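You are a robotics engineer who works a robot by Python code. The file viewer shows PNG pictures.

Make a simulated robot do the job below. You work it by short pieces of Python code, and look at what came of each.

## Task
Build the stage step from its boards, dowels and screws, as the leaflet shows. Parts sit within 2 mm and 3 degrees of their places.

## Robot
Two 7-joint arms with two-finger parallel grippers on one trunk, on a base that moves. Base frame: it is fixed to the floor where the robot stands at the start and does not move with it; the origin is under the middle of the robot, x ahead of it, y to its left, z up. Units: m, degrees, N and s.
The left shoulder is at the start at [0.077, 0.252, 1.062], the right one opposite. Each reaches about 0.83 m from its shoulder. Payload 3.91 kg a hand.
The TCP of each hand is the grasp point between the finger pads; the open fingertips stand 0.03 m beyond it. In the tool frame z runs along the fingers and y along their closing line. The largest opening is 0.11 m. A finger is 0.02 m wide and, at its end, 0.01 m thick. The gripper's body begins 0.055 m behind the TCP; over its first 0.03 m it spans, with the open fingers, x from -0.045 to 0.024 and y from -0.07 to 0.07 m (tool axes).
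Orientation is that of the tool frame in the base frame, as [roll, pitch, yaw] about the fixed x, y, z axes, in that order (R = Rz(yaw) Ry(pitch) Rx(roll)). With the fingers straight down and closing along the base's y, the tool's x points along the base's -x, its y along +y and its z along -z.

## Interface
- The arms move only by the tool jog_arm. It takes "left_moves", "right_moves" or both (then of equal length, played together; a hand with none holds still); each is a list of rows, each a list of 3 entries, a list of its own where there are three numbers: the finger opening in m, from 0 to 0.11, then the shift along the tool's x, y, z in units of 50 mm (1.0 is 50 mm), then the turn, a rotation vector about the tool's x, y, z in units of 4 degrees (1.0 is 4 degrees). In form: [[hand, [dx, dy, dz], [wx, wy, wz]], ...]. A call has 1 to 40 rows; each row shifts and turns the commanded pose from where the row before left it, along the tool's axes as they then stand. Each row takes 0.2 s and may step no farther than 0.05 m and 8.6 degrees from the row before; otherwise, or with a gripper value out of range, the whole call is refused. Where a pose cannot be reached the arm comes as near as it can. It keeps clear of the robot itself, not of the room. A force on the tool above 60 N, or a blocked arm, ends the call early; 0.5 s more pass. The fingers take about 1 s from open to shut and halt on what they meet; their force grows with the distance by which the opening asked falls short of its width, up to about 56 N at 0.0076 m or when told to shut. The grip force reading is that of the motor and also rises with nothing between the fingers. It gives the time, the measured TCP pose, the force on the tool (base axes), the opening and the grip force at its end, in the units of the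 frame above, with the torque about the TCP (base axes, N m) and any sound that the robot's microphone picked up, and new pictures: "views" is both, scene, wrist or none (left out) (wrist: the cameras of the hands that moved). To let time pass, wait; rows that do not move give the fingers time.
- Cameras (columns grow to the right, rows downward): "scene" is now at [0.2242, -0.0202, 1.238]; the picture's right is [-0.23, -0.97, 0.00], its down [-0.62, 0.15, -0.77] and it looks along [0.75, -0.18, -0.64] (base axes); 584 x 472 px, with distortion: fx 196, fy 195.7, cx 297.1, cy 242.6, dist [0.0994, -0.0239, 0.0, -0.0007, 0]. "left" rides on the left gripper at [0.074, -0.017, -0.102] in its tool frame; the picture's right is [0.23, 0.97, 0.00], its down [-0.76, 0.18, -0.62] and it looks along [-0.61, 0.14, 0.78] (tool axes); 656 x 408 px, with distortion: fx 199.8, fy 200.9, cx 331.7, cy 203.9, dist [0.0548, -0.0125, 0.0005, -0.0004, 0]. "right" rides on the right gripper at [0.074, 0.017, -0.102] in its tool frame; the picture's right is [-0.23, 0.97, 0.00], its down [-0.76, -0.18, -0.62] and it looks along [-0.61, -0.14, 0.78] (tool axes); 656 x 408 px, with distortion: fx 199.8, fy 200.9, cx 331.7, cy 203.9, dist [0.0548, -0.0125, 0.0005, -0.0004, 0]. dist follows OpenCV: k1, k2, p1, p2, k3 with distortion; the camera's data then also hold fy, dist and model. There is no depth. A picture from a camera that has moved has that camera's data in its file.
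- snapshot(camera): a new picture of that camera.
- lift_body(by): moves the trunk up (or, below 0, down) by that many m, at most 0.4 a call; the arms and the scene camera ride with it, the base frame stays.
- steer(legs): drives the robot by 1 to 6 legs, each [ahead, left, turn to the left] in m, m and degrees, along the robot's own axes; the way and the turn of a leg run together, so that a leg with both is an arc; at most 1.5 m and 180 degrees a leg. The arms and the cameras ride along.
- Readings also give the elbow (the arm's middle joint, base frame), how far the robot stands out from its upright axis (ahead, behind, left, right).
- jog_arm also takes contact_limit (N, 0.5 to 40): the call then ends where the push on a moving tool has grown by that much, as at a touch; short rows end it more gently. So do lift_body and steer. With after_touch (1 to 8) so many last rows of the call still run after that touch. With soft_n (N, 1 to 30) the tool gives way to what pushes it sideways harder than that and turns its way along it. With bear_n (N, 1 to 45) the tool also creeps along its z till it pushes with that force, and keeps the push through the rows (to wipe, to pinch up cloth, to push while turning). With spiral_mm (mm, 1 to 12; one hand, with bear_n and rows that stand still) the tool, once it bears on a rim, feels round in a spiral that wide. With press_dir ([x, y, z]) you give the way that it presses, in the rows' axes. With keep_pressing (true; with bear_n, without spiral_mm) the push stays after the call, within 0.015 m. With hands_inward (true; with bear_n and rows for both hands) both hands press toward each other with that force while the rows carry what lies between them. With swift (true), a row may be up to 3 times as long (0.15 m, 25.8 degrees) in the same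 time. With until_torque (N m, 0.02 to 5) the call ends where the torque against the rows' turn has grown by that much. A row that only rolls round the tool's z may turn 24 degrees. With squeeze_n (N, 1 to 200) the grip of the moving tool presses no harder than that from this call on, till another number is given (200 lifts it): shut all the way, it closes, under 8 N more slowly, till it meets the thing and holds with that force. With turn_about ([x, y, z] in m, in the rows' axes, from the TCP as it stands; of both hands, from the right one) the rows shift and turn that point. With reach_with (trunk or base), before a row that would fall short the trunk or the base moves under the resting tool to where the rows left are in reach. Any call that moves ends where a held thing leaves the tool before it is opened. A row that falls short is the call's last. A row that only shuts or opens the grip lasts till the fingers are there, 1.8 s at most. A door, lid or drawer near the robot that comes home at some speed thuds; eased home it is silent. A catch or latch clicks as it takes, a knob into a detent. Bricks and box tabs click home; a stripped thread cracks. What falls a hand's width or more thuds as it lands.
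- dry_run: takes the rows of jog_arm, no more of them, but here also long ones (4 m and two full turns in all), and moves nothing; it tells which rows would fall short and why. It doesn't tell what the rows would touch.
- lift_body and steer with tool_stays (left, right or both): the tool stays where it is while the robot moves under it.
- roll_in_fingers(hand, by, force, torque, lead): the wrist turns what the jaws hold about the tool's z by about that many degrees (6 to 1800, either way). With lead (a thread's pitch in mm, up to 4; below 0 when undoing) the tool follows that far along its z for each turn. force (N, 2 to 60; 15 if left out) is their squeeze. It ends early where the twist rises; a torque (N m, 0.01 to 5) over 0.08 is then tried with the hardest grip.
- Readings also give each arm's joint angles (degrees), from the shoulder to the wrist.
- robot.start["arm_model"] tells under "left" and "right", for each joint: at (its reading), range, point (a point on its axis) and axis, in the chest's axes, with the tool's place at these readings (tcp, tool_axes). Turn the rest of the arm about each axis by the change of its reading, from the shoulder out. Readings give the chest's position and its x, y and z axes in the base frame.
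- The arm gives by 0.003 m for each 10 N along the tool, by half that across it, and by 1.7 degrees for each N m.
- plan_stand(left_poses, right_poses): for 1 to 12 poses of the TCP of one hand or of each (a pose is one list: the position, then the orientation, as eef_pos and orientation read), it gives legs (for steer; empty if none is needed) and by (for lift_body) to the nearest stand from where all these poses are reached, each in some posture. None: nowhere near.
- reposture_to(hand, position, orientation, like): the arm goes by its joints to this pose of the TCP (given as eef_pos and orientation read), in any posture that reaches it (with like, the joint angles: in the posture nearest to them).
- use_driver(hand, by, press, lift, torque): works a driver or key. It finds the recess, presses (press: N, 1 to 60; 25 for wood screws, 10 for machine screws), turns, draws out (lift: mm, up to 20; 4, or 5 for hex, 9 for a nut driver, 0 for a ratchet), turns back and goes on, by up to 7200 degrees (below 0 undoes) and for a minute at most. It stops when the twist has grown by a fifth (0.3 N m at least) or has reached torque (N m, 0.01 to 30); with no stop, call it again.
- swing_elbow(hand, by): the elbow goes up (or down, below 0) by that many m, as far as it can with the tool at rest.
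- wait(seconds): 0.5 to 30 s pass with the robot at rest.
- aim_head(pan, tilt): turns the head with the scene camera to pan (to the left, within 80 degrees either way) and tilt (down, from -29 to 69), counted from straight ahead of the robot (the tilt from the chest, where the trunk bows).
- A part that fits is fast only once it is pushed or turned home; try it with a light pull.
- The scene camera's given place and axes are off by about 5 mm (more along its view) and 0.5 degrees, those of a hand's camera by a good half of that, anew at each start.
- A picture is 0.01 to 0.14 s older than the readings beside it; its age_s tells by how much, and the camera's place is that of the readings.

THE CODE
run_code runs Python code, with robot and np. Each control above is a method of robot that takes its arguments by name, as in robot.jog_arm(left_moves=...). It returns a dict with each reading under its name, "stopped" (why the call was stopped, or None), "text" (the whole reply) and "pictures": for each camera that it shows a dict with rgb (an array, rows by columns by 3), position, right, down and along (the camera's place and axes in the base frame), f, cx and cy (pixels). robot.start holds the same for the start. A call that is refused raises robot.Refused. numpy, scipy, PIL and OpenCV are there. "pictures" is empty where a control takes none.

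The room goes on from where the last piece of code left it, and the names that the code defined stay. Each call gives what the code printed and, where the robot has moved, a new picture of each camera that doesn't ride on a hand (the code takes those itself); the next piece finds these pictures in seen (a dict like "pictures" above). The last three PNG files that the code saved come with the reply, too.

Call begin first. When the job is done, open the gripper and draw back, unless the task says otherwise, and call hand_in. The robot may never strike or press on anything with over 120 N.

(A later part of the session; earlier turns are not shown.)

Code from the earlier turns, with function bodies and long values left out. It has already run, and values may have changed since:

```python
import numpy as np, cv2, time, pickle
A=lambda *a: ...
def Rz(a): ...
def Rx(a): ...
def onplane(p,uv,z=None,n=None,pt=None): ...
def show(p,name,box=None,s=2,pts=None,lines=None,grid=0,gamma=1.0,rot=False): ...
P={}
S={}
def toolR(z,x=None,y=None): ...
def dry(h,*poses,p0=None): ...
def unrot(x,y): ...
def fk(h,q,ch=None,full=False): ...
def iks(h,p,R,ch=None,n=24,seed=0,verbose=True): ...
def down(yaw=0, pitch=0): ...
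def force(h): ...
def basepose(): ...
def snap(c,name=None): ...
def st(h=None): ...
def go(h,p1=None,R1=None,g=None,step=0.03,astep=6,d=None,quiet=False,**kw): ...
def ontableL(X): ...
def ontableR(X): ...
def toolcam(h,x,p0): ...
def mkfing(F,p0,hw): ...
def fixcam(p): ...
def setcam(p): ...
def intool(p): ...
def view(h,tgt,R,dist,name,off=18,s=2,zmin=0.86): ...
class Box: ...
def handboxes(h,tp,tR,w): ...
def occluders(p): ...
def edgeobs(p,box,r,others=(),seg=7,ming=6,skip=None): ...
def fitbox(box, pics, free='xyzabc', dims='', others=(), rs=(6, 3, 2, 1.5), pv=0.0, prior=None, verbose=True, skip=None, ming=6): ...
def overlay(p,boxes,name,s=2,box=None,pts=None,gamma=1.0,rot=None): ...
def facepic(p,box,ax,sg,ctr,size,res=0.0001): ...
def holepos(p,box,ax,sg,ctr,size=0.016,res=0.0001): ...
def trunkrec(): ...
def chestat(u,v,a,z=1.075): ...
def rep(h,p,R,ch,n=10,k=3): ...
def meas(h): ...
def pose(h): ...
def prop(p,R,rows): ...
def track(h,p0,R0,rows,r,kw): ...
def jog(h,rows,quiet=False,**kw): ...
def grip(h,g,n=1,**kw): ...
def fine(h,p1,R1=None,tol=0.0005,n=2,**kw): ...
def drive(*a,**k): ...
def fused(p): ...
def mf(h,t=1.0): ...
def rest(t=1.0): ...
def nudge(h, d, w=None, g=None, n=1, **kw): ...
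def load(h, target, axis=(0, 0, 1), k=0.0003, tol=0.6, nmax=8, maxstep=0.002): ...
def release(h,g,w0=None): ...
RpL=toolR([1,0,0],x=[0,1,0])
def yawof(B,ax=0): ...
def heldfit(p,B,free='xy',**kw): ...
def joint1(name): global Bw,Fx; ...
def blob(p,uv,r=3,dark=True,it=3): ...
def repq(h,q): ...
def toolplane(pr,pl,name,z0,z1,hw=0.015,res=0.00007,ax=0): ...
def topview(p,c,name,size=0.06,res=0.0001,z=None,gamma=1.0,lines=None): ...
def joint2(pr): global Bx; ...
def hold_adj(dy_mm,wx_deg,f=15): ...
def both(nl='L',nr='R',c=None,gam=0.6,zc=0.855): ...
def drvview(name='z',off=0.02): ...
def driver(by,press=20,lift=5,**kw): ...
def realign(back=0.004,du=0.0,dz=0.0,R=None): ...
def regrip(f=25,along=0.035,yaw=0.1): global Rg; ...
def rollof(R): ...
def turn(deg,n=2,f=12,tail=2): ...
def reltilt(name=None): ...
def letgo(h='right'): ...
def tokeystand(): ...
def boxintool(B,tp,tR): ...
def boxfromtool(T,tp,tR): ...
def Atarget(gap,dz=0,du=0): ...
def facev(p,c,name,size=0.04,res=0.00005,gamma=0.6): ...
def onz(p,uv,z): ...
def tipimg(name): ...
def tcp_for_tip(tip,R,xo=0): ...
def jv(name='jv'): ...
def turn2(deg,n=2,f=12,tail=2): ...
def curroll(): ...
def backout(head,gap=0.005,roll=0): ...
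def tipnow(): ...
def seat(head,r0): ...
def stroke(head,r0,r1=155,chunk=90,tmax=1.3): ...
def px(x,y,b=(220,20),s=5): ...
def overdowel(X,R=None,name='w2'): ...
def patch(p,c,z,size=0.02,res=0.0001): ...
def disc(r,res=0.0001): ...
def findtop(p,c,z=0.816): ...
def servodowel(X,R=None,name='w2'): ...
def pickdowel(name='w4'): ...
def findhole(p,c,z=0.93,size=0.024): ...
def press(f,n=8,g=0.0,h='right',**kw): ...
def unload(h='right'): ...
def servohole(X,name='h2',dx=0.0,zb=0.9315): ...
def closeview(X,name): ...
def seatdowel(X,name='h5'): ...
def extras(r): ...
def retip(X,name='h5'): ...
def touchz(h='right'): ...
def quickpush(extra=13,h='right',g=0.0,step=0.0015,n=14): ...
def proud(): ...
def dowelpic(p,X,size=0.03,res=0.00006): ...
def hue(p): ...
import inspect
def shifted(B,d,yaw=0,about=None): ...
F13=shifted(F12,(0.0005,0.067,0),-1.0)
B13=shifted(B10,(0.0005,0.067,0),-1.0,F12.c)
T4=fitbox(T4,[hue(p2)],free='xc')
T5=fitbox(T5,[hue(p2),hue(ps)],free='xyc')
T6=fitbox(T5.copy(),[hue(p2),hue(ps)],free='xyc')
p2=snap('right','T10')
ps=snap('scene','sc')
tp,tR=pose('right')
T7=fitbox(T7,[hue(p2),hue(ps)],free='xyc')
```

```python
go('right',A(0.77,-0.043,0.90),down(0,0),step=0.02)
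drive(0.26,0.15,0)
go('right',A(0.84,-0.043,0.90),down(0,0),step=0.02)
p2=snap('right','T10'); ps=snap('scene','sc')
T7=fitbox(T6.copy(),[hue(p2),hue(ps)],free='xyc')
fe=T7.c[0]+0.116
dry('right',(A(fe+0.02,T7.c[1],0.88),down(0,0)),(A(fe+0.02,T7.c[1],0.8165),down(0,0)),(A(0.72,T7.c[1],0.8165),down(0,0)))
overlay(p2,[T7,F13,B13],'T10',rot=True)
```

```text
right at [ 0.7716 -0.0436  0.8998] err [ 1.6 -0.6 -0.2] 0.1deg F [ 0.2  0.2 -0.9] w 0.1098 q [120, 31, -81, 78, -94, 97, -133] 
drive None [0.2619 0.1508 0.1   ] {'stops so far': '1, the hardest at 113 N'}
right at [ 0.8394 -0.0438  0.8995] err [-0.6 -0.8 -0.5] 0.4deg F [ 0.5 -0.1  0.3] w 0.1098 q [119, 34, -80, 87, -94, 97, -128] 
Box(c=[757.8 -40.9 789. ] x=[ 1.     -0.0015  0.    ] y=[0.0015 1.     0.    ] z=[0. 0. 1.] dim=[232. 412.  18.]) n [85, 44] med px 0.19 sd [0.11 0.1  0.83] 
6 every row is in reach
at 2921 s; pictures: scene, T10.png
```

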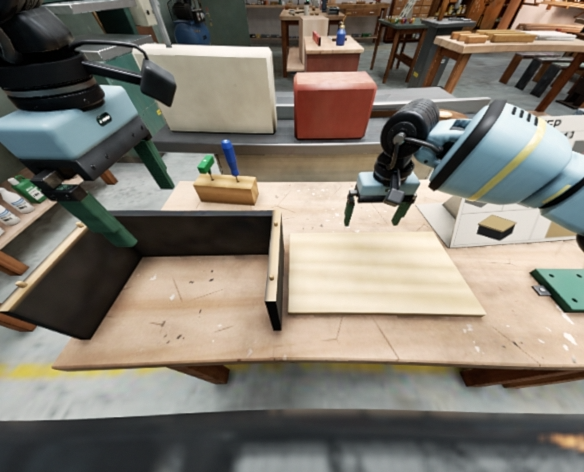

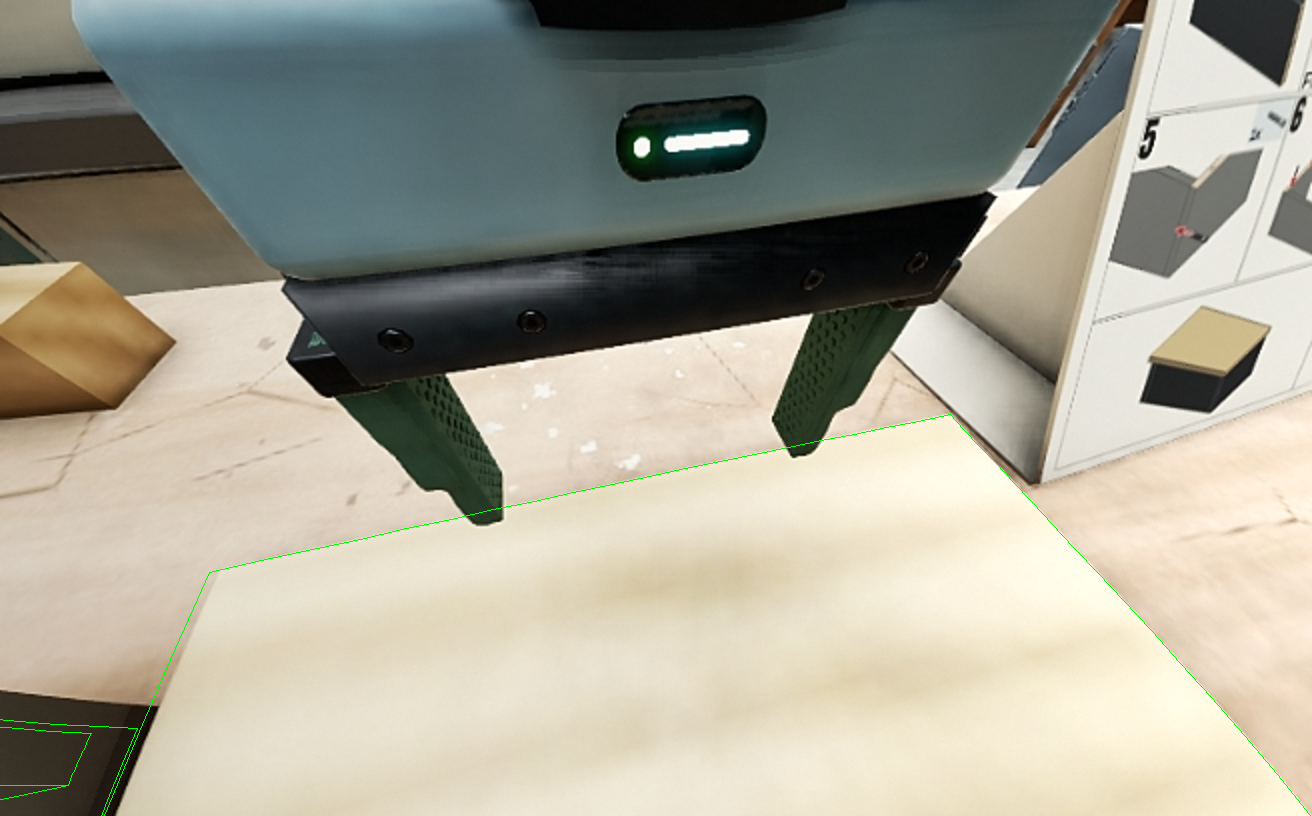

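```python
go('right',A(0.894,-0.043,0.88),down(0,0),step=0.02)
go('right',A(0.894,-0.043,0.8165),down(0,0),step=0.006,contact_limit=5)
assert abs(pose('right')[0][2]-0.8165)<0.003
for k in range(4):
    if pose('right')[0][0]<0.757: break
    go('right',A(0.753,-0.045,0.8165),down(0,0),step=0.003,contact_limit=16)
p2=snap('right','T10'); ps=snap('scene','sc')
tp,tR=pose('right')
T8=T7.copy(); T8.c=A(tp[0]-0.012-0.116,-0.043,0.789); T8.dim=A(0.232,0.409,0.018)
T8=fitbox(T8,[hue(p2),hue(ps)],free='xyc')
overlay(p2,[T8,F13,B13],'T10',rot=True); overlay(ps,[T8,F13,B13],'sc')
```

```text
right at [ 0.8937 -0.0433  0.8795] err [-0.3 -0.3 -0.5] 0.3deg F [ 0.3 -0.  -1. ] w 0.1098 q [118, 27, -82, 69, -96, 95, -138] 
right at [ 0.8942 -0.0426  0.8178] err [0.2 0.4 1.3] 0.2deg F [-0.5  0.7 -0.8] w 0.1098 q [113, 26, -83, 68, -98, 89, -139] 
right at [ 0.7558 -0.048   0.8184] err [ 2.8 -3.   1.9] 0.2deg F [5.5 0.7 0.2] w 0.1098 q [109, 44, -83, 108, -100, 91, -116] 
Box(c=[627.8 -38.2 789. ] x=[ 1.     -0.0057  0.    ] y=[0.0057 1.     0.    ] z=[0. 0. 1.] dim=[232. 409.  18.]) n [93, 41] med px 0.24 sd [0.05 0.16 0.44]
at 2936 s; pictures: scene, T10.png, sc.png
```

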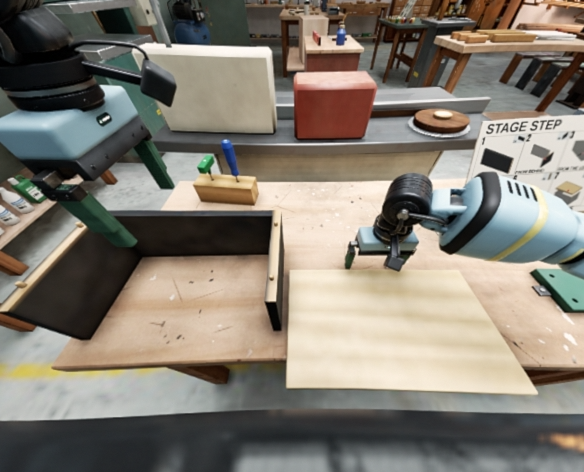

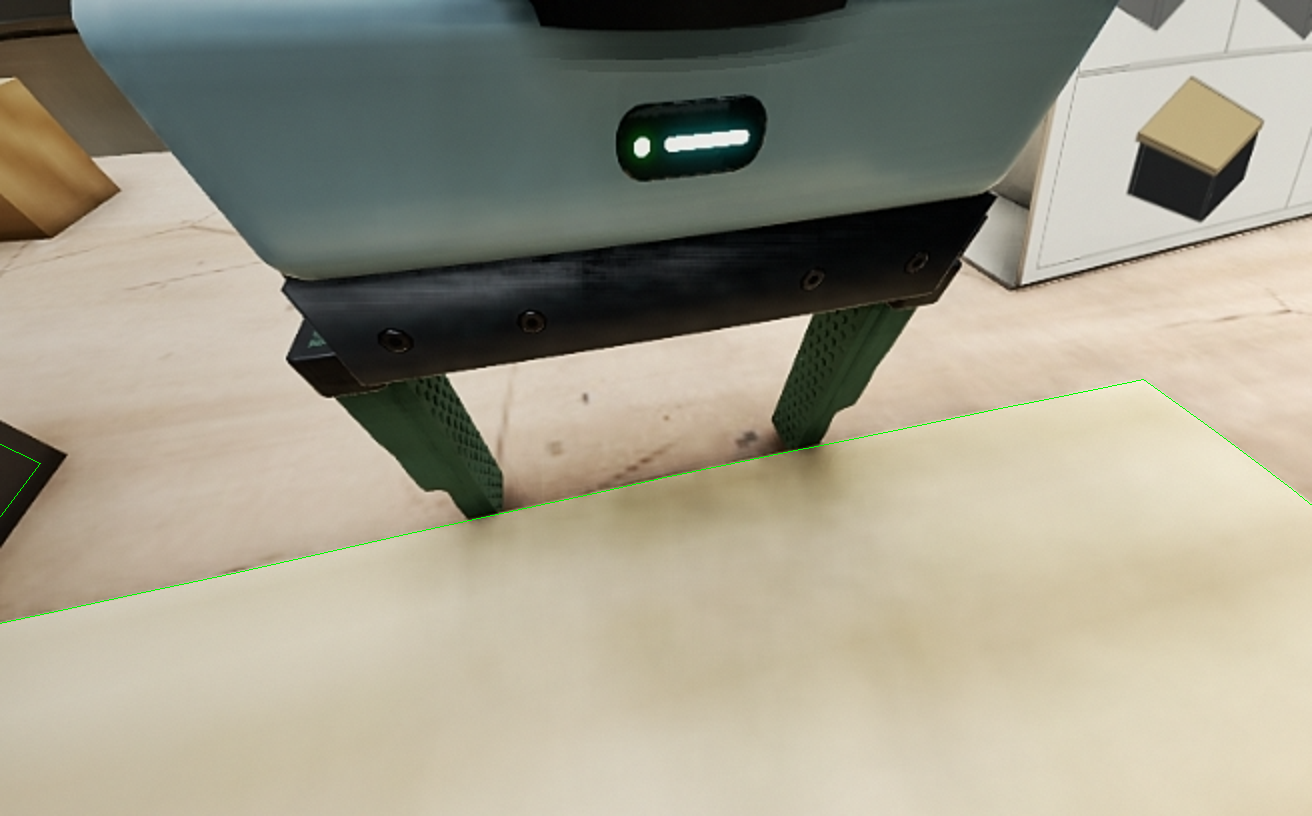

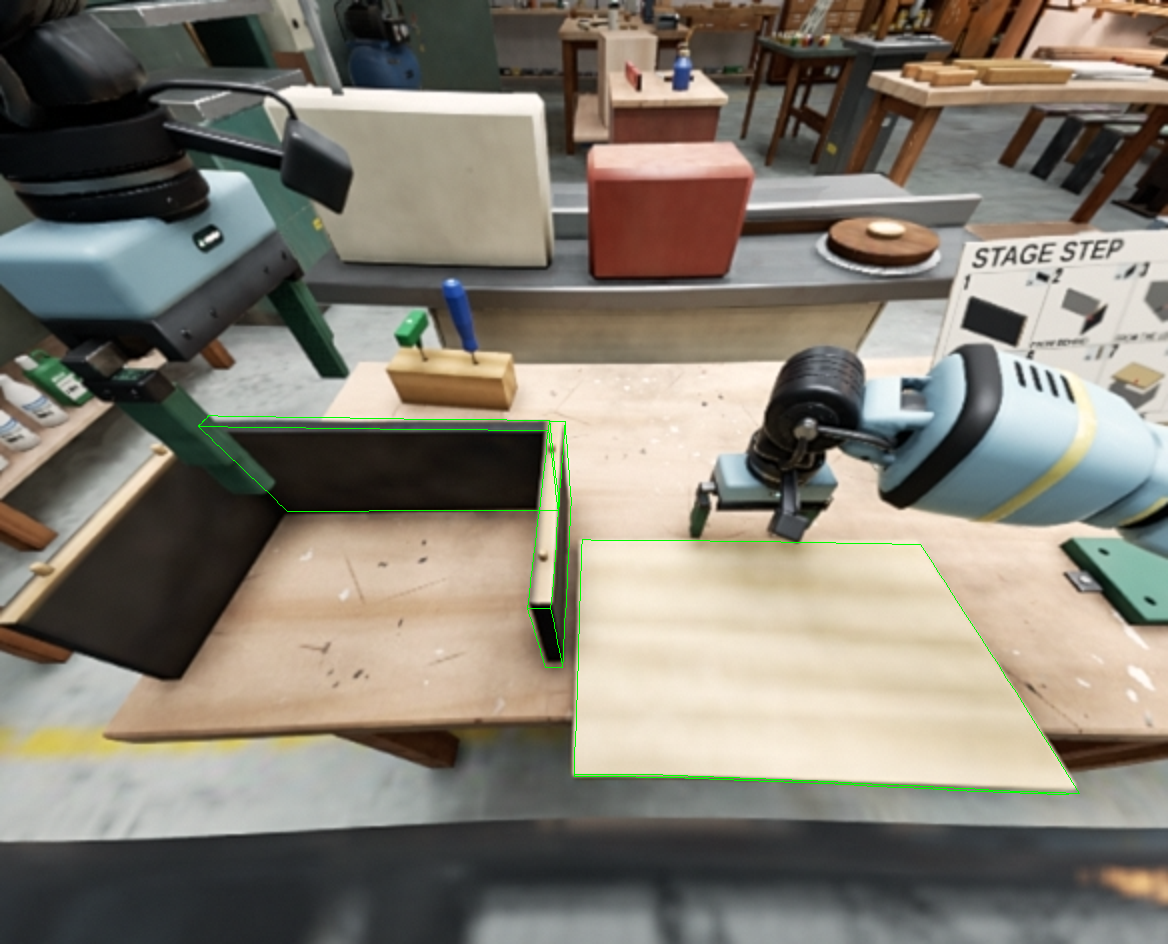

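```python
nudge('right',A(-0.035,0,0),n=16,contact_limit=16); st('right')
nudge('right',A(0.008,0,0),n=3)
p2=snap('right','T10'); ps=snap('scene','sc')
T9=shifted(T8,(-0.035,0,0))
T9=fitbox(T9,[hue(p2),hue(ps)],free='xyc')
tp,tR=pose('right')
go('right',A(tp[0]+0.005,tp[1],0.95),down(0,0),step=0.02)
overlay(ps,[T9,F13,B13],'sc')
```

```text
right p [ 0.7202 -0.048   0.8178] x [-1.     0.002  0.   ] z [ 0.     0.002 -1.   ] F [4.7 1.3 2.3] T [-0.26 -0.13 -0.01] w 0.1098 gf 0.1 q [109, 46, -84, 116, -100, 91, -111] elb [ 0.58 -0.33  1.01]
Box(c=[591.1 -38.6 789. ] x=[ 1.     -0.0043  0.    ] y=[0.0043 1.     0.    ] z=[0. 0. 1.] dim=[232. 409.  18.]) n [93, 54] med px 0.24 sd [0.04 0.17 0.42] 
right at [ 0.7324 -0.0466  0.9502] err [-0.4  1.2  0.2] 0.2deg F [-0.2  1.   0. ] w 0.1098 q [121, 44, -76, 112, -85, 103, -112]
at 2943 s; pictures: scene, sc.png
```

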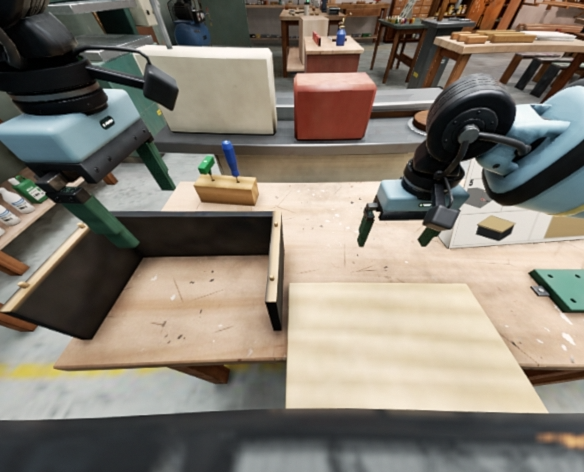

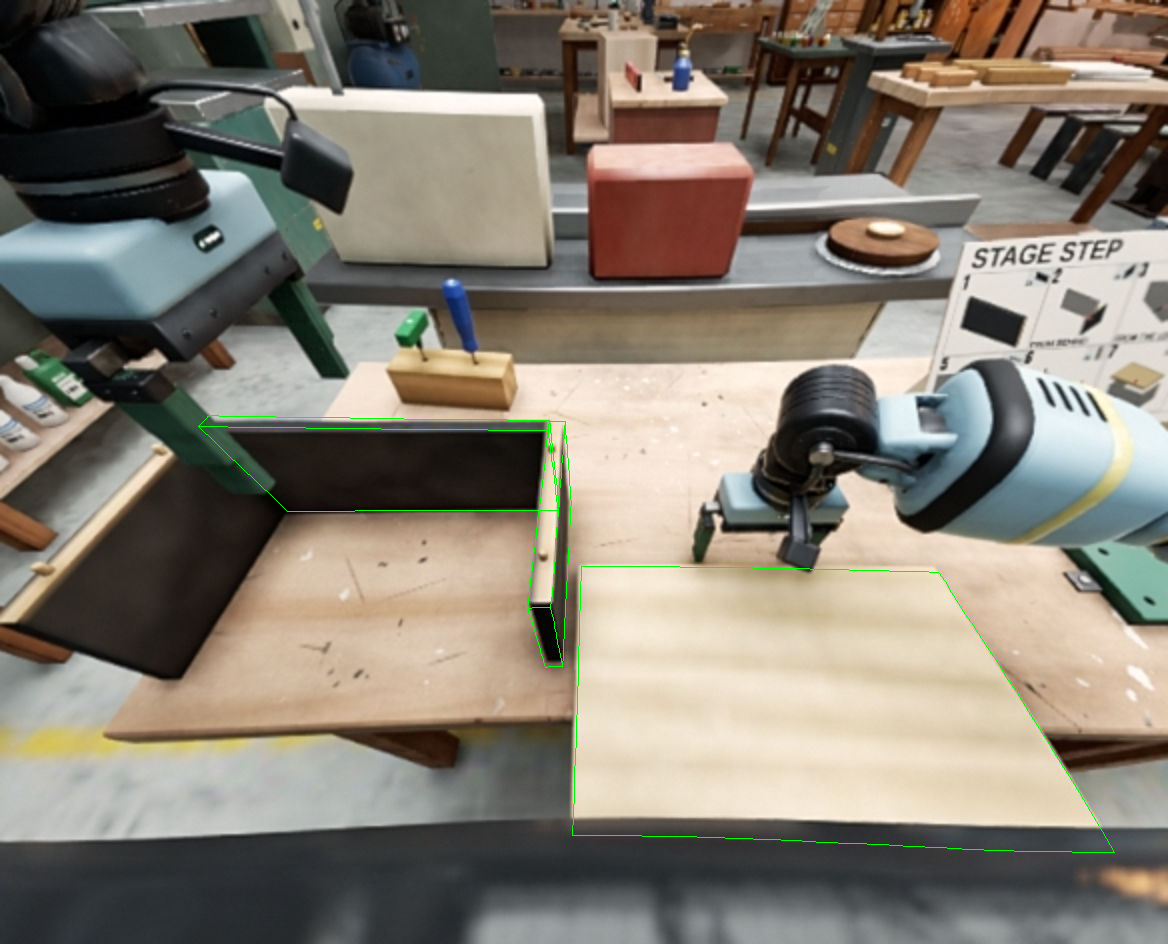

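```python
drive(-0.28,0.12,0)
st('left'); st('right')
RpR=toolR([1,0,0],x=[0,-1,0])
for nm,pp,RR in [('peek',A(0.36,-0.04,0.74),down(0,80)),('pinch',A(0.40,-0.04,0.789),RpR)]:
    print(nm); iks('right',pp,RR)
dry('right',(A(0.30,-0.06,0.93),down(0,40)),(A(0.34,-0.04,0.85),down(0,70)),(A(0.36,-0.04,0.74),down(0,80)))
m=robot.start['arm_model']
for h in ['left','right']: print(h,[j['range'] for j in m[h]['joints']] if 'joints' in m[h] else m[h].keys())
```

```text
drive None [-0.2927  0.1116  1.2   ] {'stops so far': '1, the hardest at 113 N'}
left p [0.1538 0.3312 1.061 ] x [ 0.014 -1.    -0.003] z [-0.007  0.003 -1.   ] F [-0.  -0.2 -0.2] T [-0.02  0.07  0.04] w 0.1097 gf 0.1 q [144, 46, -84, 111, -67, 105, -22] elb [0.01 0.59 1.16]
right p [ 0.191  -0.0712  0.9494] x [-1.    -0.017 -0.003] z [ 0.003  0.002 -1.   ] F [ 0.1 -0.2  0.2] T [ 0.03  0.04 -0.03] w 0.1098 gf 0.1 q [121, 44, -76, 112, -86, 103, -111] elb [ 0.06 -0.34  1.07]
peek
    right [51, 19, -38, 92, -42, -41, 69] marg 42 elbow [-0.08 -0.22  0.77]
    right [57, 24, -49, 92, 139, 47, -102] marg 25 elbow [-0.05 -0.25  0.79]
pinch
    right [75, 29, -69, 87, -45, -54, 10] marg 52 elbow [ 0.01 -0.27  0.85]
    right [50, 5, -21, 87, -53, -25, -28] marg 28 elbow [-0.08 -0.15  0.76]
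    right [47, -7, -8, 87, -42, -15, -53] marg 16 elbow [-0.09 -0.09  0.75]
    right [92, 31, -96, 87, 144, 65, -156] marg 16 elbow [ 0.06 -0.28  0.91]
9 right hand would fall short: row 7, 8, 9 (row 7: joint 3, 5 at its end (1 is at the shoulder); short by 0.012 m and 4.0 degrees; another posture of the arm reaches the last pose; with reach_with the robot looks for a place from which the rows are in reach)
left dict_keys(['at', 'range', 'point', 'axis', 'slides', 'tcp', 'tool_axes'])
right dict_keys(['at', 'range', 'point', 'axis', 'slides', 'tcp', 'tool_axes'])
at 2946 s; pictures: scene
```

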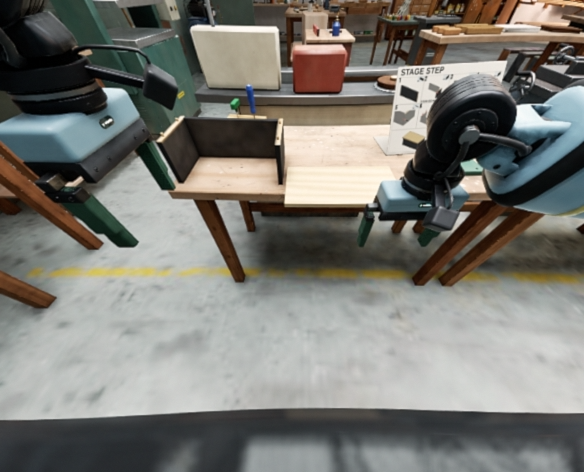

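```python
print(m['right']['range'])
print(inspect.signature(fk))
way=[[121,44,-76,112,-86,103,-111],[105,42,-72,108,-80,65,-70],[88,40,-66,104,-65,25,-35],[80,38,-66,100,-50,-18,-5],[76,34,-68,98,-45,-54,10]]
for a,b in zip(way[:-1],way[1:]):
    for t in (0,0.5):
        q=A(a)*(1-t)+A(b)*t
        r=fk('right',q); print(q, np.round(r[0],3), 'z',np.round(r[1][:,2],2),'x',np.round(r[1][:,0],2))
r=fk('right',A(way[-1])); print(np.round(r[0],3), 'z',np.round(r[1][:,2],2),'x',np.round(r[1][:,0],2))
```

```text
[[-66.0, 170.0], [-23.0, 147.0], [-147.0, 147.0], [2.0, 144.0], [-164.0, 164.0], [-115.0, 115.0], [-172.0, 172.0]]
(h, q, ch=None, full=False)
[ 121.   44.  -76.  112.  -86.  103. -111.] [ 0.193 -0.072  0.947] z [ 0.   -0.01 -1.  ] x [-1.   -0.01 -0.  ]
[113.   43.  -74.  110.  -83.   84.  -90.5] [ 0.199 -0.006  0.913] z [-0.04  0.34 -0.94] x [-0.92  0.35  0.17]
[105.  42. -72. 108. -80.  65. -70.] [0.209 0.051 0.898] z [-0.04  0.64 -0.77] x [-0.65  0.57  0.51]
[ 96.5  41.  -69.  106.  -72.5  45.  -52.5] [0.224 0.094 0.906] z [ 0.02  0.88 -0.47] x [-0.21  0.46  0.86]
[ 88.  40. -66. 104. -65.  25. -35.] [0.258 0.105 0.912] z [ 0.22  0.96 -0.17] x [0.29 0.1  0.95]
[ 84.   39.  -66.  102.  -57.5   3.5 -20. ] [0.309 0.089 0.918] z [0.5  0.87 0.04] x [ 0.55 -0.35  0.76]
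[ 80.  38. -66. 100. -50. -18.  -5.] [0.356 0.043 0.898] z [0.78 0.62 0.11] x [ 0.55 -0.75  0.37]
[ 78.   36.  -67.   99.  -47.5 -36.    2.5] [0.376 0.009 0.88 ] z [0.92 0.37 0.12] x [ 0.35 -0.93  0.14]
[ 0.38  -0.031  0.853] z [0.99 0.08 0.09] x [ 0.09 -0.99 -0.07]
at 2946 s; pictures: none, as the robot has not moved
```

```python
for q in way[1:]:
    repq('right',q)
st('right')
dry('right',(A(0.37,-0.04,0.76),RpR),(A(0.38,-0.04,0.70),RpR),(A(0.40,-0.04,0.70),RpR))
dry('right',(A(0.37,-0.04,0.76),RpR),(A(0.38,-0.04,0.72),Rx(45)@RpR),(A(0.38,-0.04,0.74),Rx(90)@RpR))
print((Rx(90)@RpR).round(2))
```

```text
repost right None [0.2079 0.0516 0.8986] deg 0.18 [103, 41, -69, 108, -81, 67, -70] {'stops so far': '1, the hardest at 113 N'}
repost right None [0.2559 0.1053 0.9115] deg 0.32 [92, 41, -72, 104, -58, 21, -40] {'stops so far': '1, the hardest at 113 N'}
repost right None [0.3543 0.0424 0.8987] deg 0.08 [81, 38, -67, 100, -51, -19, -4] {'stops so far': '1, the hardest at 113 N'}
repost right None [ 0.378  -0.0332  0.8525] deg 0.15 [77, 34, -70, 98, -45, -55, 11] {'stops so far': '1, the hardest at 113 N'}
right p [ 0.378  -0.0332  0.8525] x [ 0.085 -0.994 -0.07 ] z [0.993 0.079 0.089] F [ 0.3 -0.   0. ] T [0.01 0.01 0.  ] w 0.1098 gf 0.0 q [77, 34, -70, 98, -45, -55, 11] elb [ 0.01 -0.3   0.87]
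5 every row is in reach
10 every row is in reach
[[ 0.  0.  1.]
 [-0.  1.  0.]
 [-1. -0.  0.]]
at 2953 s; pictures: scene
```

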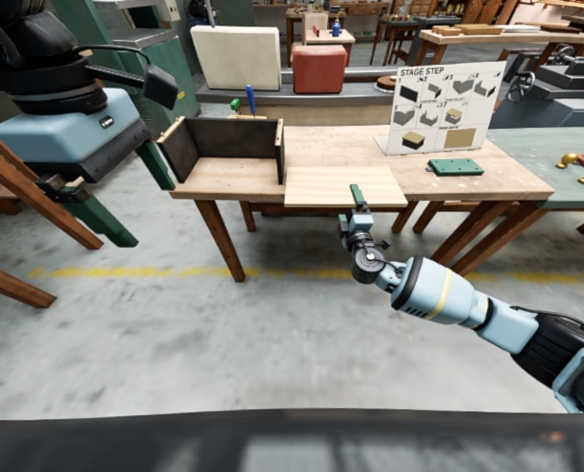

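```python
Rpk=Rx(90)@RpR
go('right',A(0.37,-0.04,0.80),Rx(45)@RpR)
go('right',A(0.39,-0.04,0.74),Rpk)
p=snap('right','U0'); overlay(p,[T9],'U0',rot=True); show(p,'U0b',rot=True,s=2,gamma=0.6)
```

```text
right at [ 0.3724 -0.0381  0.8005] err [2.4 1.9 0.5] 0.4deg F [ 0.6 -0.2 -0.1] w 0.1098 q [66, 29, -60, 94, -47, -53, 46] 
right at [ 0.3884 -0.0396  0.7404] err [-1.6  0.4  0.4] 0.6deg F [-0.9 -0.1  0.3] w 0.1098 q [58, 21, -48, 81, -61, -41, 96]
at 2957 s; pictures: scene, U0.png, U0b.png
```

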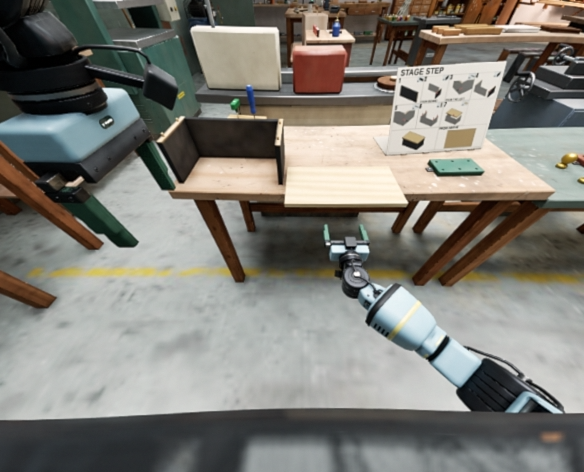

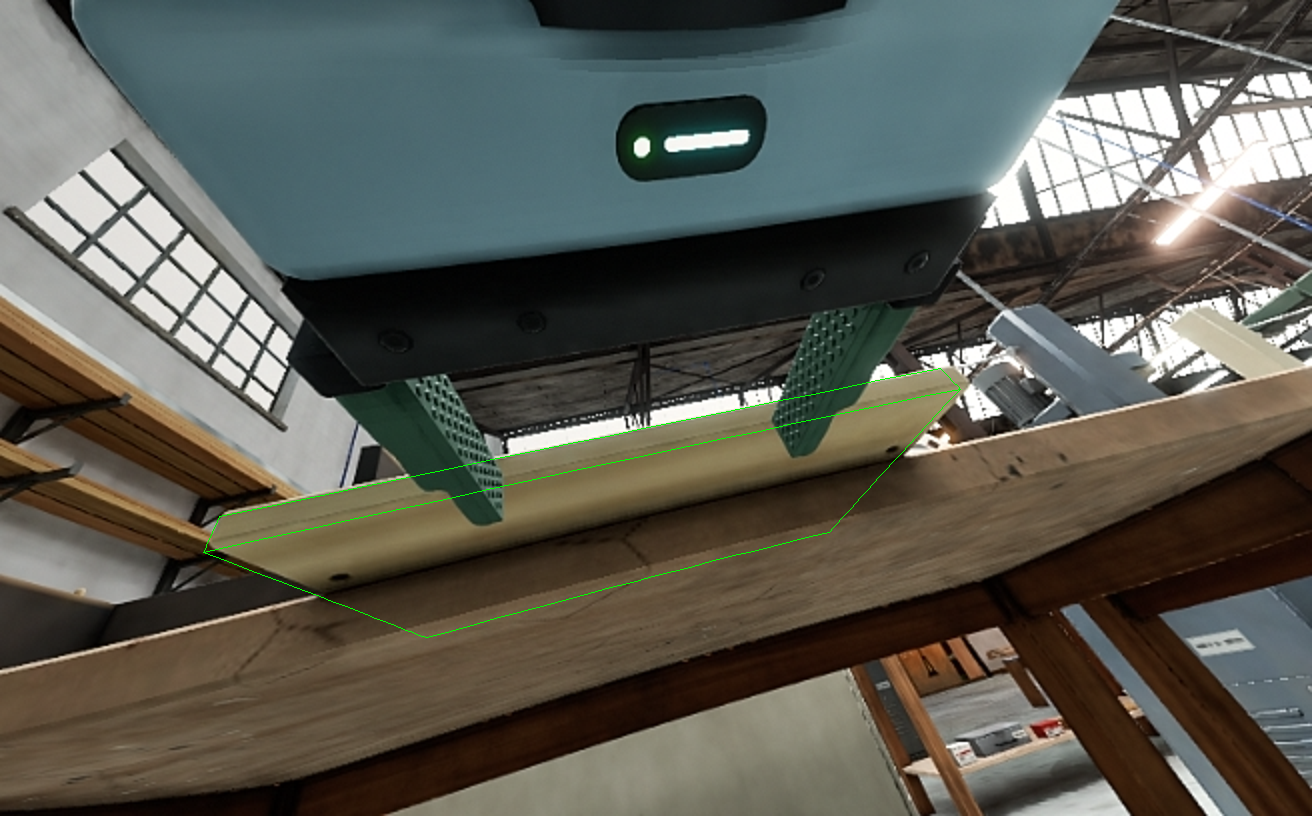

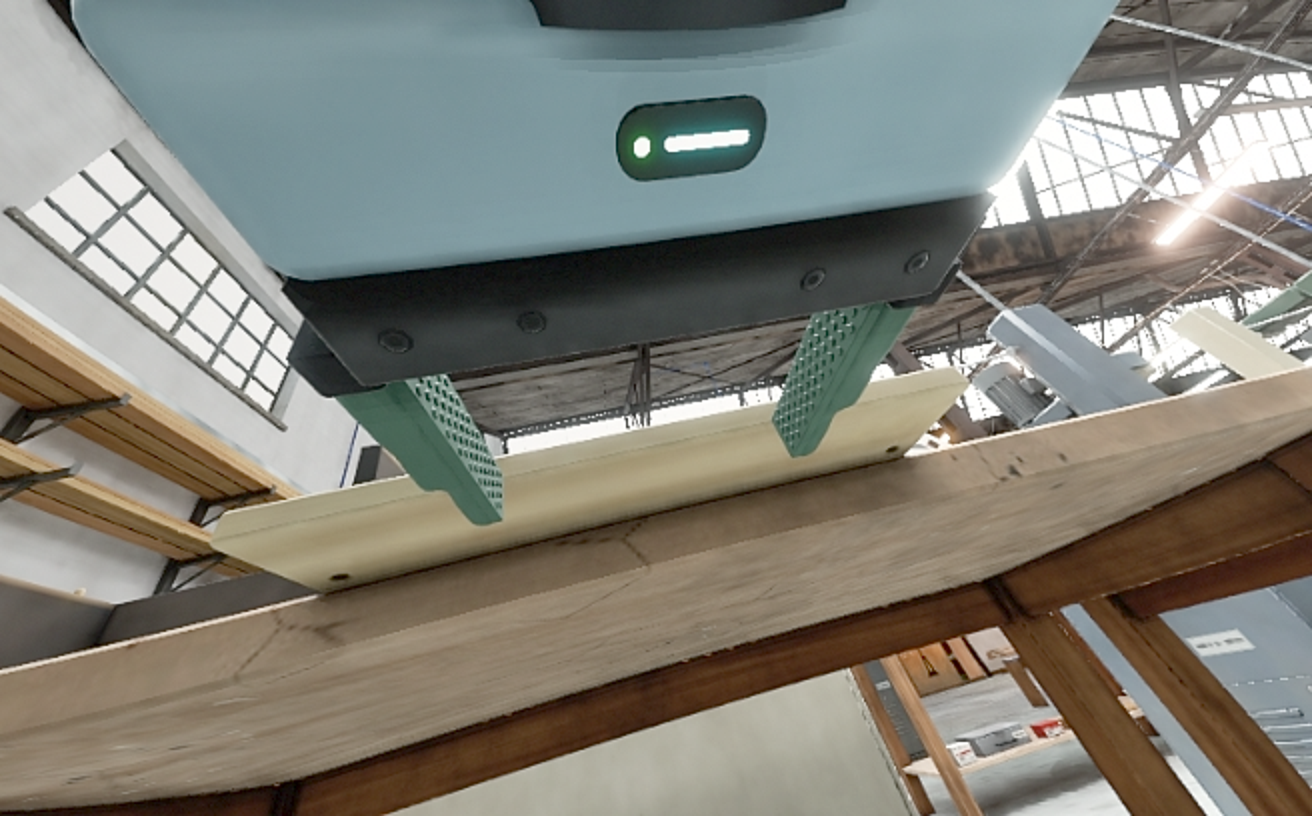

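```python
p=P['U0']
for nm,uv in [('holeL',(340,577)),('holeR',(893,450)),('cL',(210,543)),('cR',(970,384)),('tabL',(322,595)),('tabR',(903,457))]:
    print(nm,onplane(p,unrot(*uv),z=0.78))
```

```text
holeL [0.539  0.1435 0.78  ]
holeR [ 0.541  -0.2335  0.78  ]
cL [0.4702 0.1591 0.78  ]
cR [ 0.472  -0.2481  0.78  ]
tabL [0.5586 0.1644 0.78  ]
tabR [ 0.5575 -0.2505  0.78  ]
at 2957 s; pictures: none, as the robot has not moved
```

```python
bp=basepose(); ch=chestat(0,0,0)
RinR=Rz(90)@RpR; RinL=Rz(-90)@RpL
for f in (0.42,0.48):
  for z in (0.86,0.95):
    print(f,z); iks('right',A(f,-0.076,z),RinR,ch=ch); iks('left',A(f,0.076,z),RinL,ch=ch)
print(S.keys())
```

```text
0.42 0.86
    right [82, 55, -78, 114, -12, 33, -20] marg 30 elbow [ 0.24 -0.51  0.93]
    right [50, 41, -36, 114, -55, 48, 15] marg 30 elbow [ 0.18 -0.46  0.82]
    right [39, 16, -9, 114, 101, -75, -152] marg 20 elbow [ 0.14 -0.34  0.75]
    right [121, 49, -128, 114, -140, -39, 116] marg 19 elbow [ 0.31 -0.49  1.04]
    right [73, 54, -67, 114, 156, -34, 170] marg 2 elbow [ 0.23 -0.5   0.91]
    left [72, 54, -66, 114, -25, 35, -9] marg 30 elbow [0.23 0.5  0.9 ]
    left [50, 41, -36, 114, -55, 48, 15] marg 30 elbow [0.18 0.46 0.82]
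    left [39, 16, -9, 114, 101, -75, -152] marg 20 elbow [0.14 0.34 0.75]
    left [121, 49, -128, 114, -140, -39, 116] marg 19 elbow [0.31 0.49 1.04]
    left [73, 54, -67, 114, 156, -34, 170] marg 2 elbow [0.23 0.5  0.91]
0.42 0.95
    right [93, 59, -78, 122, -14, 28, -6] marg 22 elbow [ 0.25 -0.52  0.98]
    right [48, 20, -10, 122, 102, -71, -136] marg 22 elbow [ 0.19 -0.36  0.77]
    right [60, 45, -35, 122, -56, 44, 30] marg 22 elbow [ 0.21 -0.48  0.86]
    right [135, 54, -128, 122, -140, -34, 126] marg 19 elbow [ 0.29 -0.51  1.09]
    right [-38, 130, 42, 122, 49, 39, -62] marg 17 elbow [ 0.3  -0.49  1.12]
    left [84, 58, -66, 122, -26, 30, 5] marg 22 elbow [0.24 0.52 0.95]
    left [60, 45, -35, 122, -56, 44, 30] marg 22 elbow [0.21 0.48 0.86]
    left [48, 20, -10, 122, 102, -71, -136] marg 22 elbow [0.19 0.36 0.77]
    left [-38, 130, 42, 122, 49, 39, -62] marg 17 elbow [0.3  0.49 1.12]
0.48 0.86
    right [86, 49, -77, 101, -13, 39, -16] marg 43 elbow [ 0.27 -0.48  0.93]
    right [56, 32, -31, 101, -59, 58, 16] marg 43 elbow [ 0.22 -0.42  0.81]
    right [123, 43, -129, 101, -140, -46, 122] marg 18 elbow [ 0.34 -0.46  1.05]
    right [48, 14, -10, 101, 102, -78, -155] marg 17 elbow [ 0.19 -0.33  0.76]
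    right [-52, 140, 44, 101, 46, 49, -62] marg 7 elbow [ 0.35 -0.45  1.07]
    right [79, 48, -68, 101, 157, -41, 171] marg 1 elbow [ 0.26 -0.48  0.91]
    left [77, 47, -65, 101, -25, 42, -7] marg 43 elbow [0.26 0.48 0.9 ]
    left [56, 32, -31, 101, -59, 58, 16] marg 43 elbow [0.22 0.42 0.81]
    left [123, 43, -129, 101, -140, -46, 122] marg 18 elbow [0.34 0.46 1.05]
    left [48, 14, -10, 101, 102, -78, -155] marg 17 elbow [0.19 0.33 0.76]
    left [-52, 140, 44, 101, 46, 49, -62] marg 7 elbow [0.35 0.45 1.07]
    left [79, 48, -68, 101, 157, -41, 171] marg 1 elbow [0.26 0.48 0.91]
0.48 0.95
    right [95, 53, -76, 109, -15, 35, -3] marg 35 elbow [ 0.28 -0.5   0.97]
    right [63, 34, -29, 109, -61, 56, 32] marg 35 elbow [ 0.24 -0.43  0.83]
    right [56, 17, -11, 109, 103, -74, -140] marg 32 elbow [ 0.23 -0.34  0.78]
    right [136, 47, -129, 109, -140, -42, 131] marg 18 elbow [ 0.32 -0.48  1.1 ]
    right [-41, 135, 47, 109, 44, 44, -52] marg 12 elbow [ 0.32 -0.47  1.12]
    left [87, 51, -65, 109, -26, 37, 6] marg 35 elbow [0.27 0.49 0.94]
    left [63, 34, -29, 109, -61, 56, 32] marg 35 elbow [0.24 0.43 0.83]
    left [56, 17, -11, 109, 103, -74, -140] marg 32 elbow [0.23 0.34 0.78]
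    left [-41, 135, 47, 109, 44, 44, -52] marg 12 elbow [0.32 0.47 1.12]
dict_keys(['stopped', 'text', 'clock', 'left_eef_pos', 'left_orientation', 'left_ft_force', 'left_torque', 'left_gripper_width', 'left_finger_force', 'left_joint angles', 'left_elbow', 'right_eef_pos', 'right_orientation', 'right_ft_force', 'right_torque', 'right_gripper_width', 'right_finger_force', 'right_joint angles', 'right_elbow', 'trunk travel left (down, up)', 'robot x, y, heading', 'stands out', 'chest position', 'chest axes', 'head pan, tilt', 'arm_model', "right joints allow a turn about the tool's z of", 'right hand out of reach, approached as far as the arm can', 'left_mean force', 'right_mean force', "left joints allow a turn about the tool's z of", 'stopped in row 13 (right hand)', 'stopped in row 6 (left hand)', 'stopped in row 5 (left hand)', 'right_still pressing with', 'stopped in row 3 (left hand)', 'fingers rolled', 'strokes', 'left hand out of reach, approached as far as the arm can', 'turned', 'stopped in row 10 (left hand)', 'stopped in row 7 (left hand)', 'stopped in row 9 (left hand)', 'stopped in row 11 (left hand)', 'stopped in row 14 (right hand)', 'stopped in row 10 (right hand)', 'stopped in row 11 (right hand)', 'stopped in row 7 (right hand)', 'stops so far', 'stopped in row 4 (right hand)', 'stopped in row 12 (right hand)', 'a touch in row 9; it went on from row 15', 'a touch in row 5; it went on from row 15', 'stopped in row 15 (right hand)', 'a touch in row 5; it went on from row 17', 'stopped in row 9 (right hand)', 'a touch in row 8; it went on from row 17', 'stopped in row 6 (right hand)', 'stopped in row 5 (right hand)'])
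at 2957 s; pictures: none, as the robot has not moved
```

```python
ch=chestat(0,0,0)
iks('left',A(0.45,0.27,0.93),RinL,ch=ch)
wayL=[[144,46,-84,111,-67,105,-22],[120,58,-76,102,-50,95,-10],[100,66,-72,96,-30,80,-5],[88,68,-70,90,-18,70,-8]]
for a,b in zip(wayL[:-1],wayL[1:]):
    for t in (0,0.5):
        q=A(a)*(1-t)+A(b)*t
        r=fk('left',q,ch=ch); print(q, np.round(r[0],3), 'z',np.round(r[1][:,2],2),'x',np.round(r[1][:,0],2))
r=fk('left',A(wayL[-1]),ch=ch); print(np.round(r[0],3), 'z',np.round(r[1][:,2],2),'x',np.round(r[1][:,0],2))
```

```text
left [53, 65, -26, 102, -24, 68, 2] marg 42 elbow [0.15 0.55 0.93]
    left [80, 75, -64, 102, -7, 64, -13] marg 42 elbow [0.17 0.57 1.  ]
    left [-27, 116, 24, 102, 25, 69, -42] marg 31 elbow [0.22 0.55 1.12]
    left [47, 27, 14, 102, 120, -96, -148] marg 19 elbow [0.18 0.41 0.79]
[144.  46. -84. 111. -67. 105. -22.] [0.441 0.208 1.058] z [-0.01  0.01 -1.  ] x [-0.01 -1.   -0.01]
[132.   52.  -80.  106.5 -58.5 100.  -16. ] [0.441 0.219 1.016] z [-0.24 -0.25 -0.94] x [ 0.25 -0.95  0.19]
[120.  58. -76. 102. -50.  95. -10.] [0.443 0.236 0.981] z [-0.38 -0.5  -0.78] x [ 0.55 -0.8   0.25]
[110.   62.  -74.   99.  -40.   87.5  -7.5] [0.446 0.24  0.956] z [-0.4  -0.72 -0.57] x [ 0.76 -0.6   0.23]
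[100.  66. -72.  96. -30.  80.  -5.] [0.456 0.255 0.932] z [-0.3  -0.89 -0.36] x [ 0.93 -0.36  0.12]
[ 94.   67.  -71.   93.  -24.   75.   -6.5] [0.473 0.265 0.912] z [-0.18 -0.95 -0.24] x [ 0.98 -0.2   0.06]
[0.489 0.282 0.888] z [-0.04 -0.99 -0.16] x [ 1.   -0.04 -0.02]
at 2957 s; pictures: none, as the robot has not moved
```

```python
go('right',A(0.32,-0.045,0.77),Rx(45)@RpR)
go('right',A(0.30,-0.045,0.789),RpR,g=0.05)
for q in wayL[1:]: repq('left',q)
bp=basepose()
go('left',A(bp[0]+0.45,bp[1]+0.29,0.93),RinL,g=0.05)
drive(-0.17,0.115,0)
st('left'); st('right')
p=snap('right','U1'); overlay(p,[T9],'U1',rot=True)
```

```text
right at [ 0.3189 -0.0448  0.769 ] err [-1.1  0.2 -1. ] 0.3deg F [-1.2 -0.3  0.2] w 0.1098 q [57, 32, -59, 100, -54, -56, 47] 
right at [ 0.2997 -0.0454  0.7899] err [-0.3 -0.4  0.9] 0.1deg F [ 0.1  0.7 -0.7] w 0.0803 q [64, 37, -69, 107, -49, -64, 4] 
repost left None [0.1524 0.3587 0.9835] deg 0.13 [121, 58, -77, 102, -50, 94, -10] {'stops so far': '1, the hardest at 113 N'}
repost left None [0.1651 0.3779 0.9364] deg 0.13 [102, 66, -75, 96, -29, 80, -6] {'stops so far': '1, the hardest at 113 N'}
repost left None [0.1969 0.4067 0.8916] deg 0.26 [90, 68, -72, 90, -17, 70, -9] {'stops so far': '1, the hardest at 113 N'}
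left at [0.1641 0.406  0.9314] err [0.3 0.1 1.4] 0.2deg F [0.7 1.3 0.8] w 0.0499 q [85, 75, -68, 99, -6, 68, -14] 
drive None [-0.1638  0.1151  0.1   ] {'stops so far': '1, the hardest at 113 N'}
left p [0.2889 0.3975 0.9314] x [ 1.    -0.017 -0.003] z [-0.017 -1.     0.   ] F [ 1.  -0.6  1. ] T [-0.02  0.02  0.01] w 0.0499 gf 0.0 q [85, 75, -69, 99, -6, 68, -14] elb [0.01 0.68 1.01]
right p [ 0.4165 -0.0582  0.7895] x [-0.017 -1.     0.   ] z [ 1.    -0.017  0.002] F [-0.5 -0.3 -0.2] T [ 0.02 -0.01  0.  ] w 0.0505 gf 0.0 q [65, 37, -69, 107, -49, -64, 5] elb [ 0.07 -0.32  0.83]
at 2968 s; pictures: scene, U1.png
```

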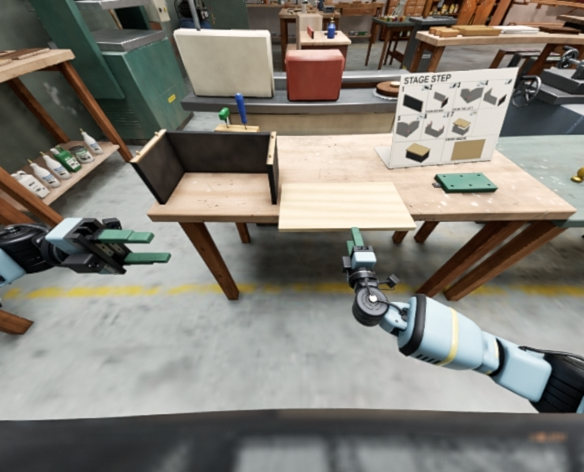

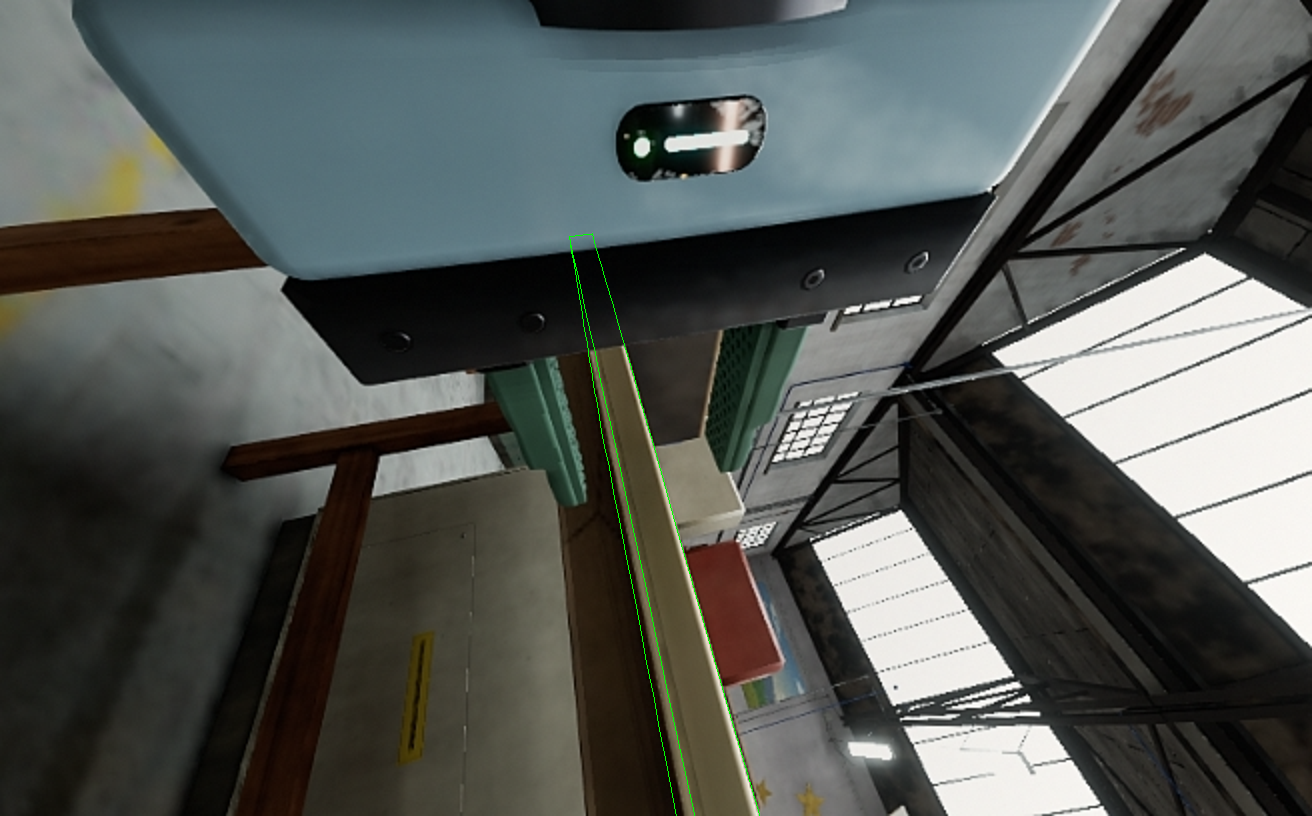

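```python
go('right',A(0.40,-0.045,0.77),Rx(45)@RpR,g=0.11)
go('right',A(0.41,-0.045,0.73),Rpk,g=0.11)
p=snap('right','U2'); show(p,'U2',rot=True,s=2,gamma=0.7)
```

```text
right at [ 0.3998 -0.0441  0.7702] err [-0.2  0.9  0.2] 0.2deg F [0.9 0.3 0.6] w 0.1095 q [54, 33, -60, 107, -55, -59, 46] 
right at [ 0.4098 -0.045   0.7307] err [-0.2  0.   0.7] 0.3deg F [-0.8  0.7 -1.1] w 0.1095 q [48, 28, -53, 98, -63, -50, 94]
at 2972 s; pictures: scene, U2.png
```

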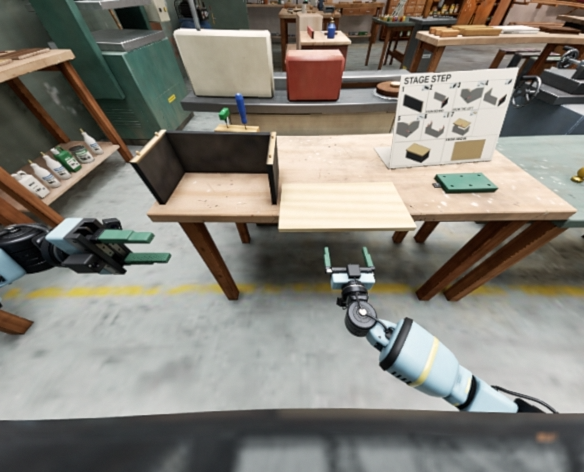

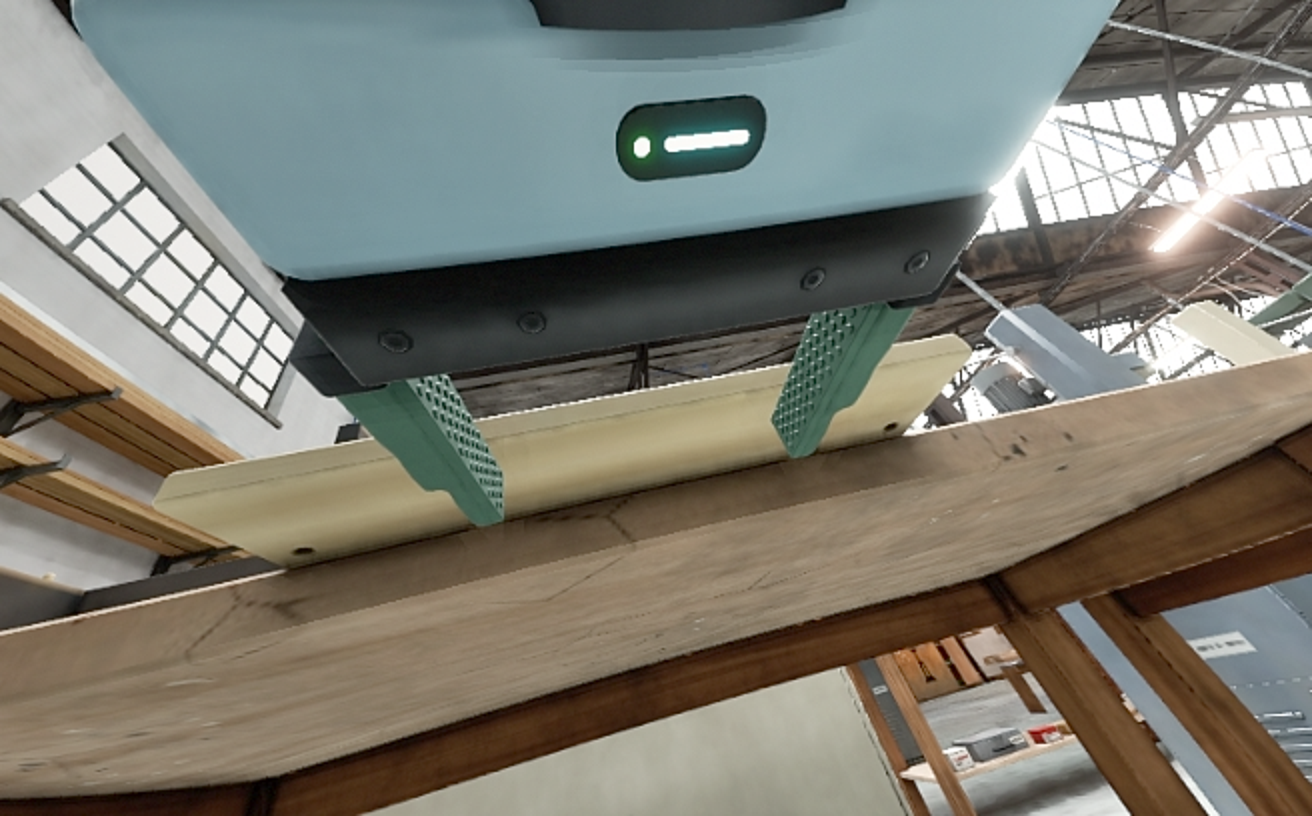

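```python
p=P['U2']
for nm,uv in [('holeL',(304,551)),('holeR',(892,426)),('cL',(152,505)),('cR',(972,351)),('tabL',(288,570)),('tabR',(903,435)),('eM',(620,420))]:
    print(nm,onplane(p,unrot(*uv),z=0.78))
go('right',A(0.40,-0.04,0.77),Rx(45)@RpR,g=0.06)
go('right',A(0.41,-0.04,0.789),RpR,g=0.045)
```

```text
holeL [0.5404 0.145  0.78  ]
holeR [ 0.54   -0.2331  0.78  ]
cL [0.4719 0.1615 0.78  ]
cR [ 0.4715 -0.2469  0.78  ]
tabL [0.5591 0.1644 0.78  ]
tabR [ 0.5569 -0.2508  0.78  ]
eM [ 0.4742 -0.0412  0.78  ]
right at [ 0.4001 -0.0393  0.7685] err [ 0.1  0.7 -1.5] 0.3deg F [0.3 0.9 0.4] w 0.0795 q [54, 32, -60, 106, -56, -59, 46] 
right at [ 0.4088 -0.0395  0.7898] err [-1.2  0.5  0.8] 0.1deg F [-0.1 -0.1  0.1] w 0.0498 q [64, 36, -69, 108, -49, -65, 3]
at 2976 s; pictures: scene
```

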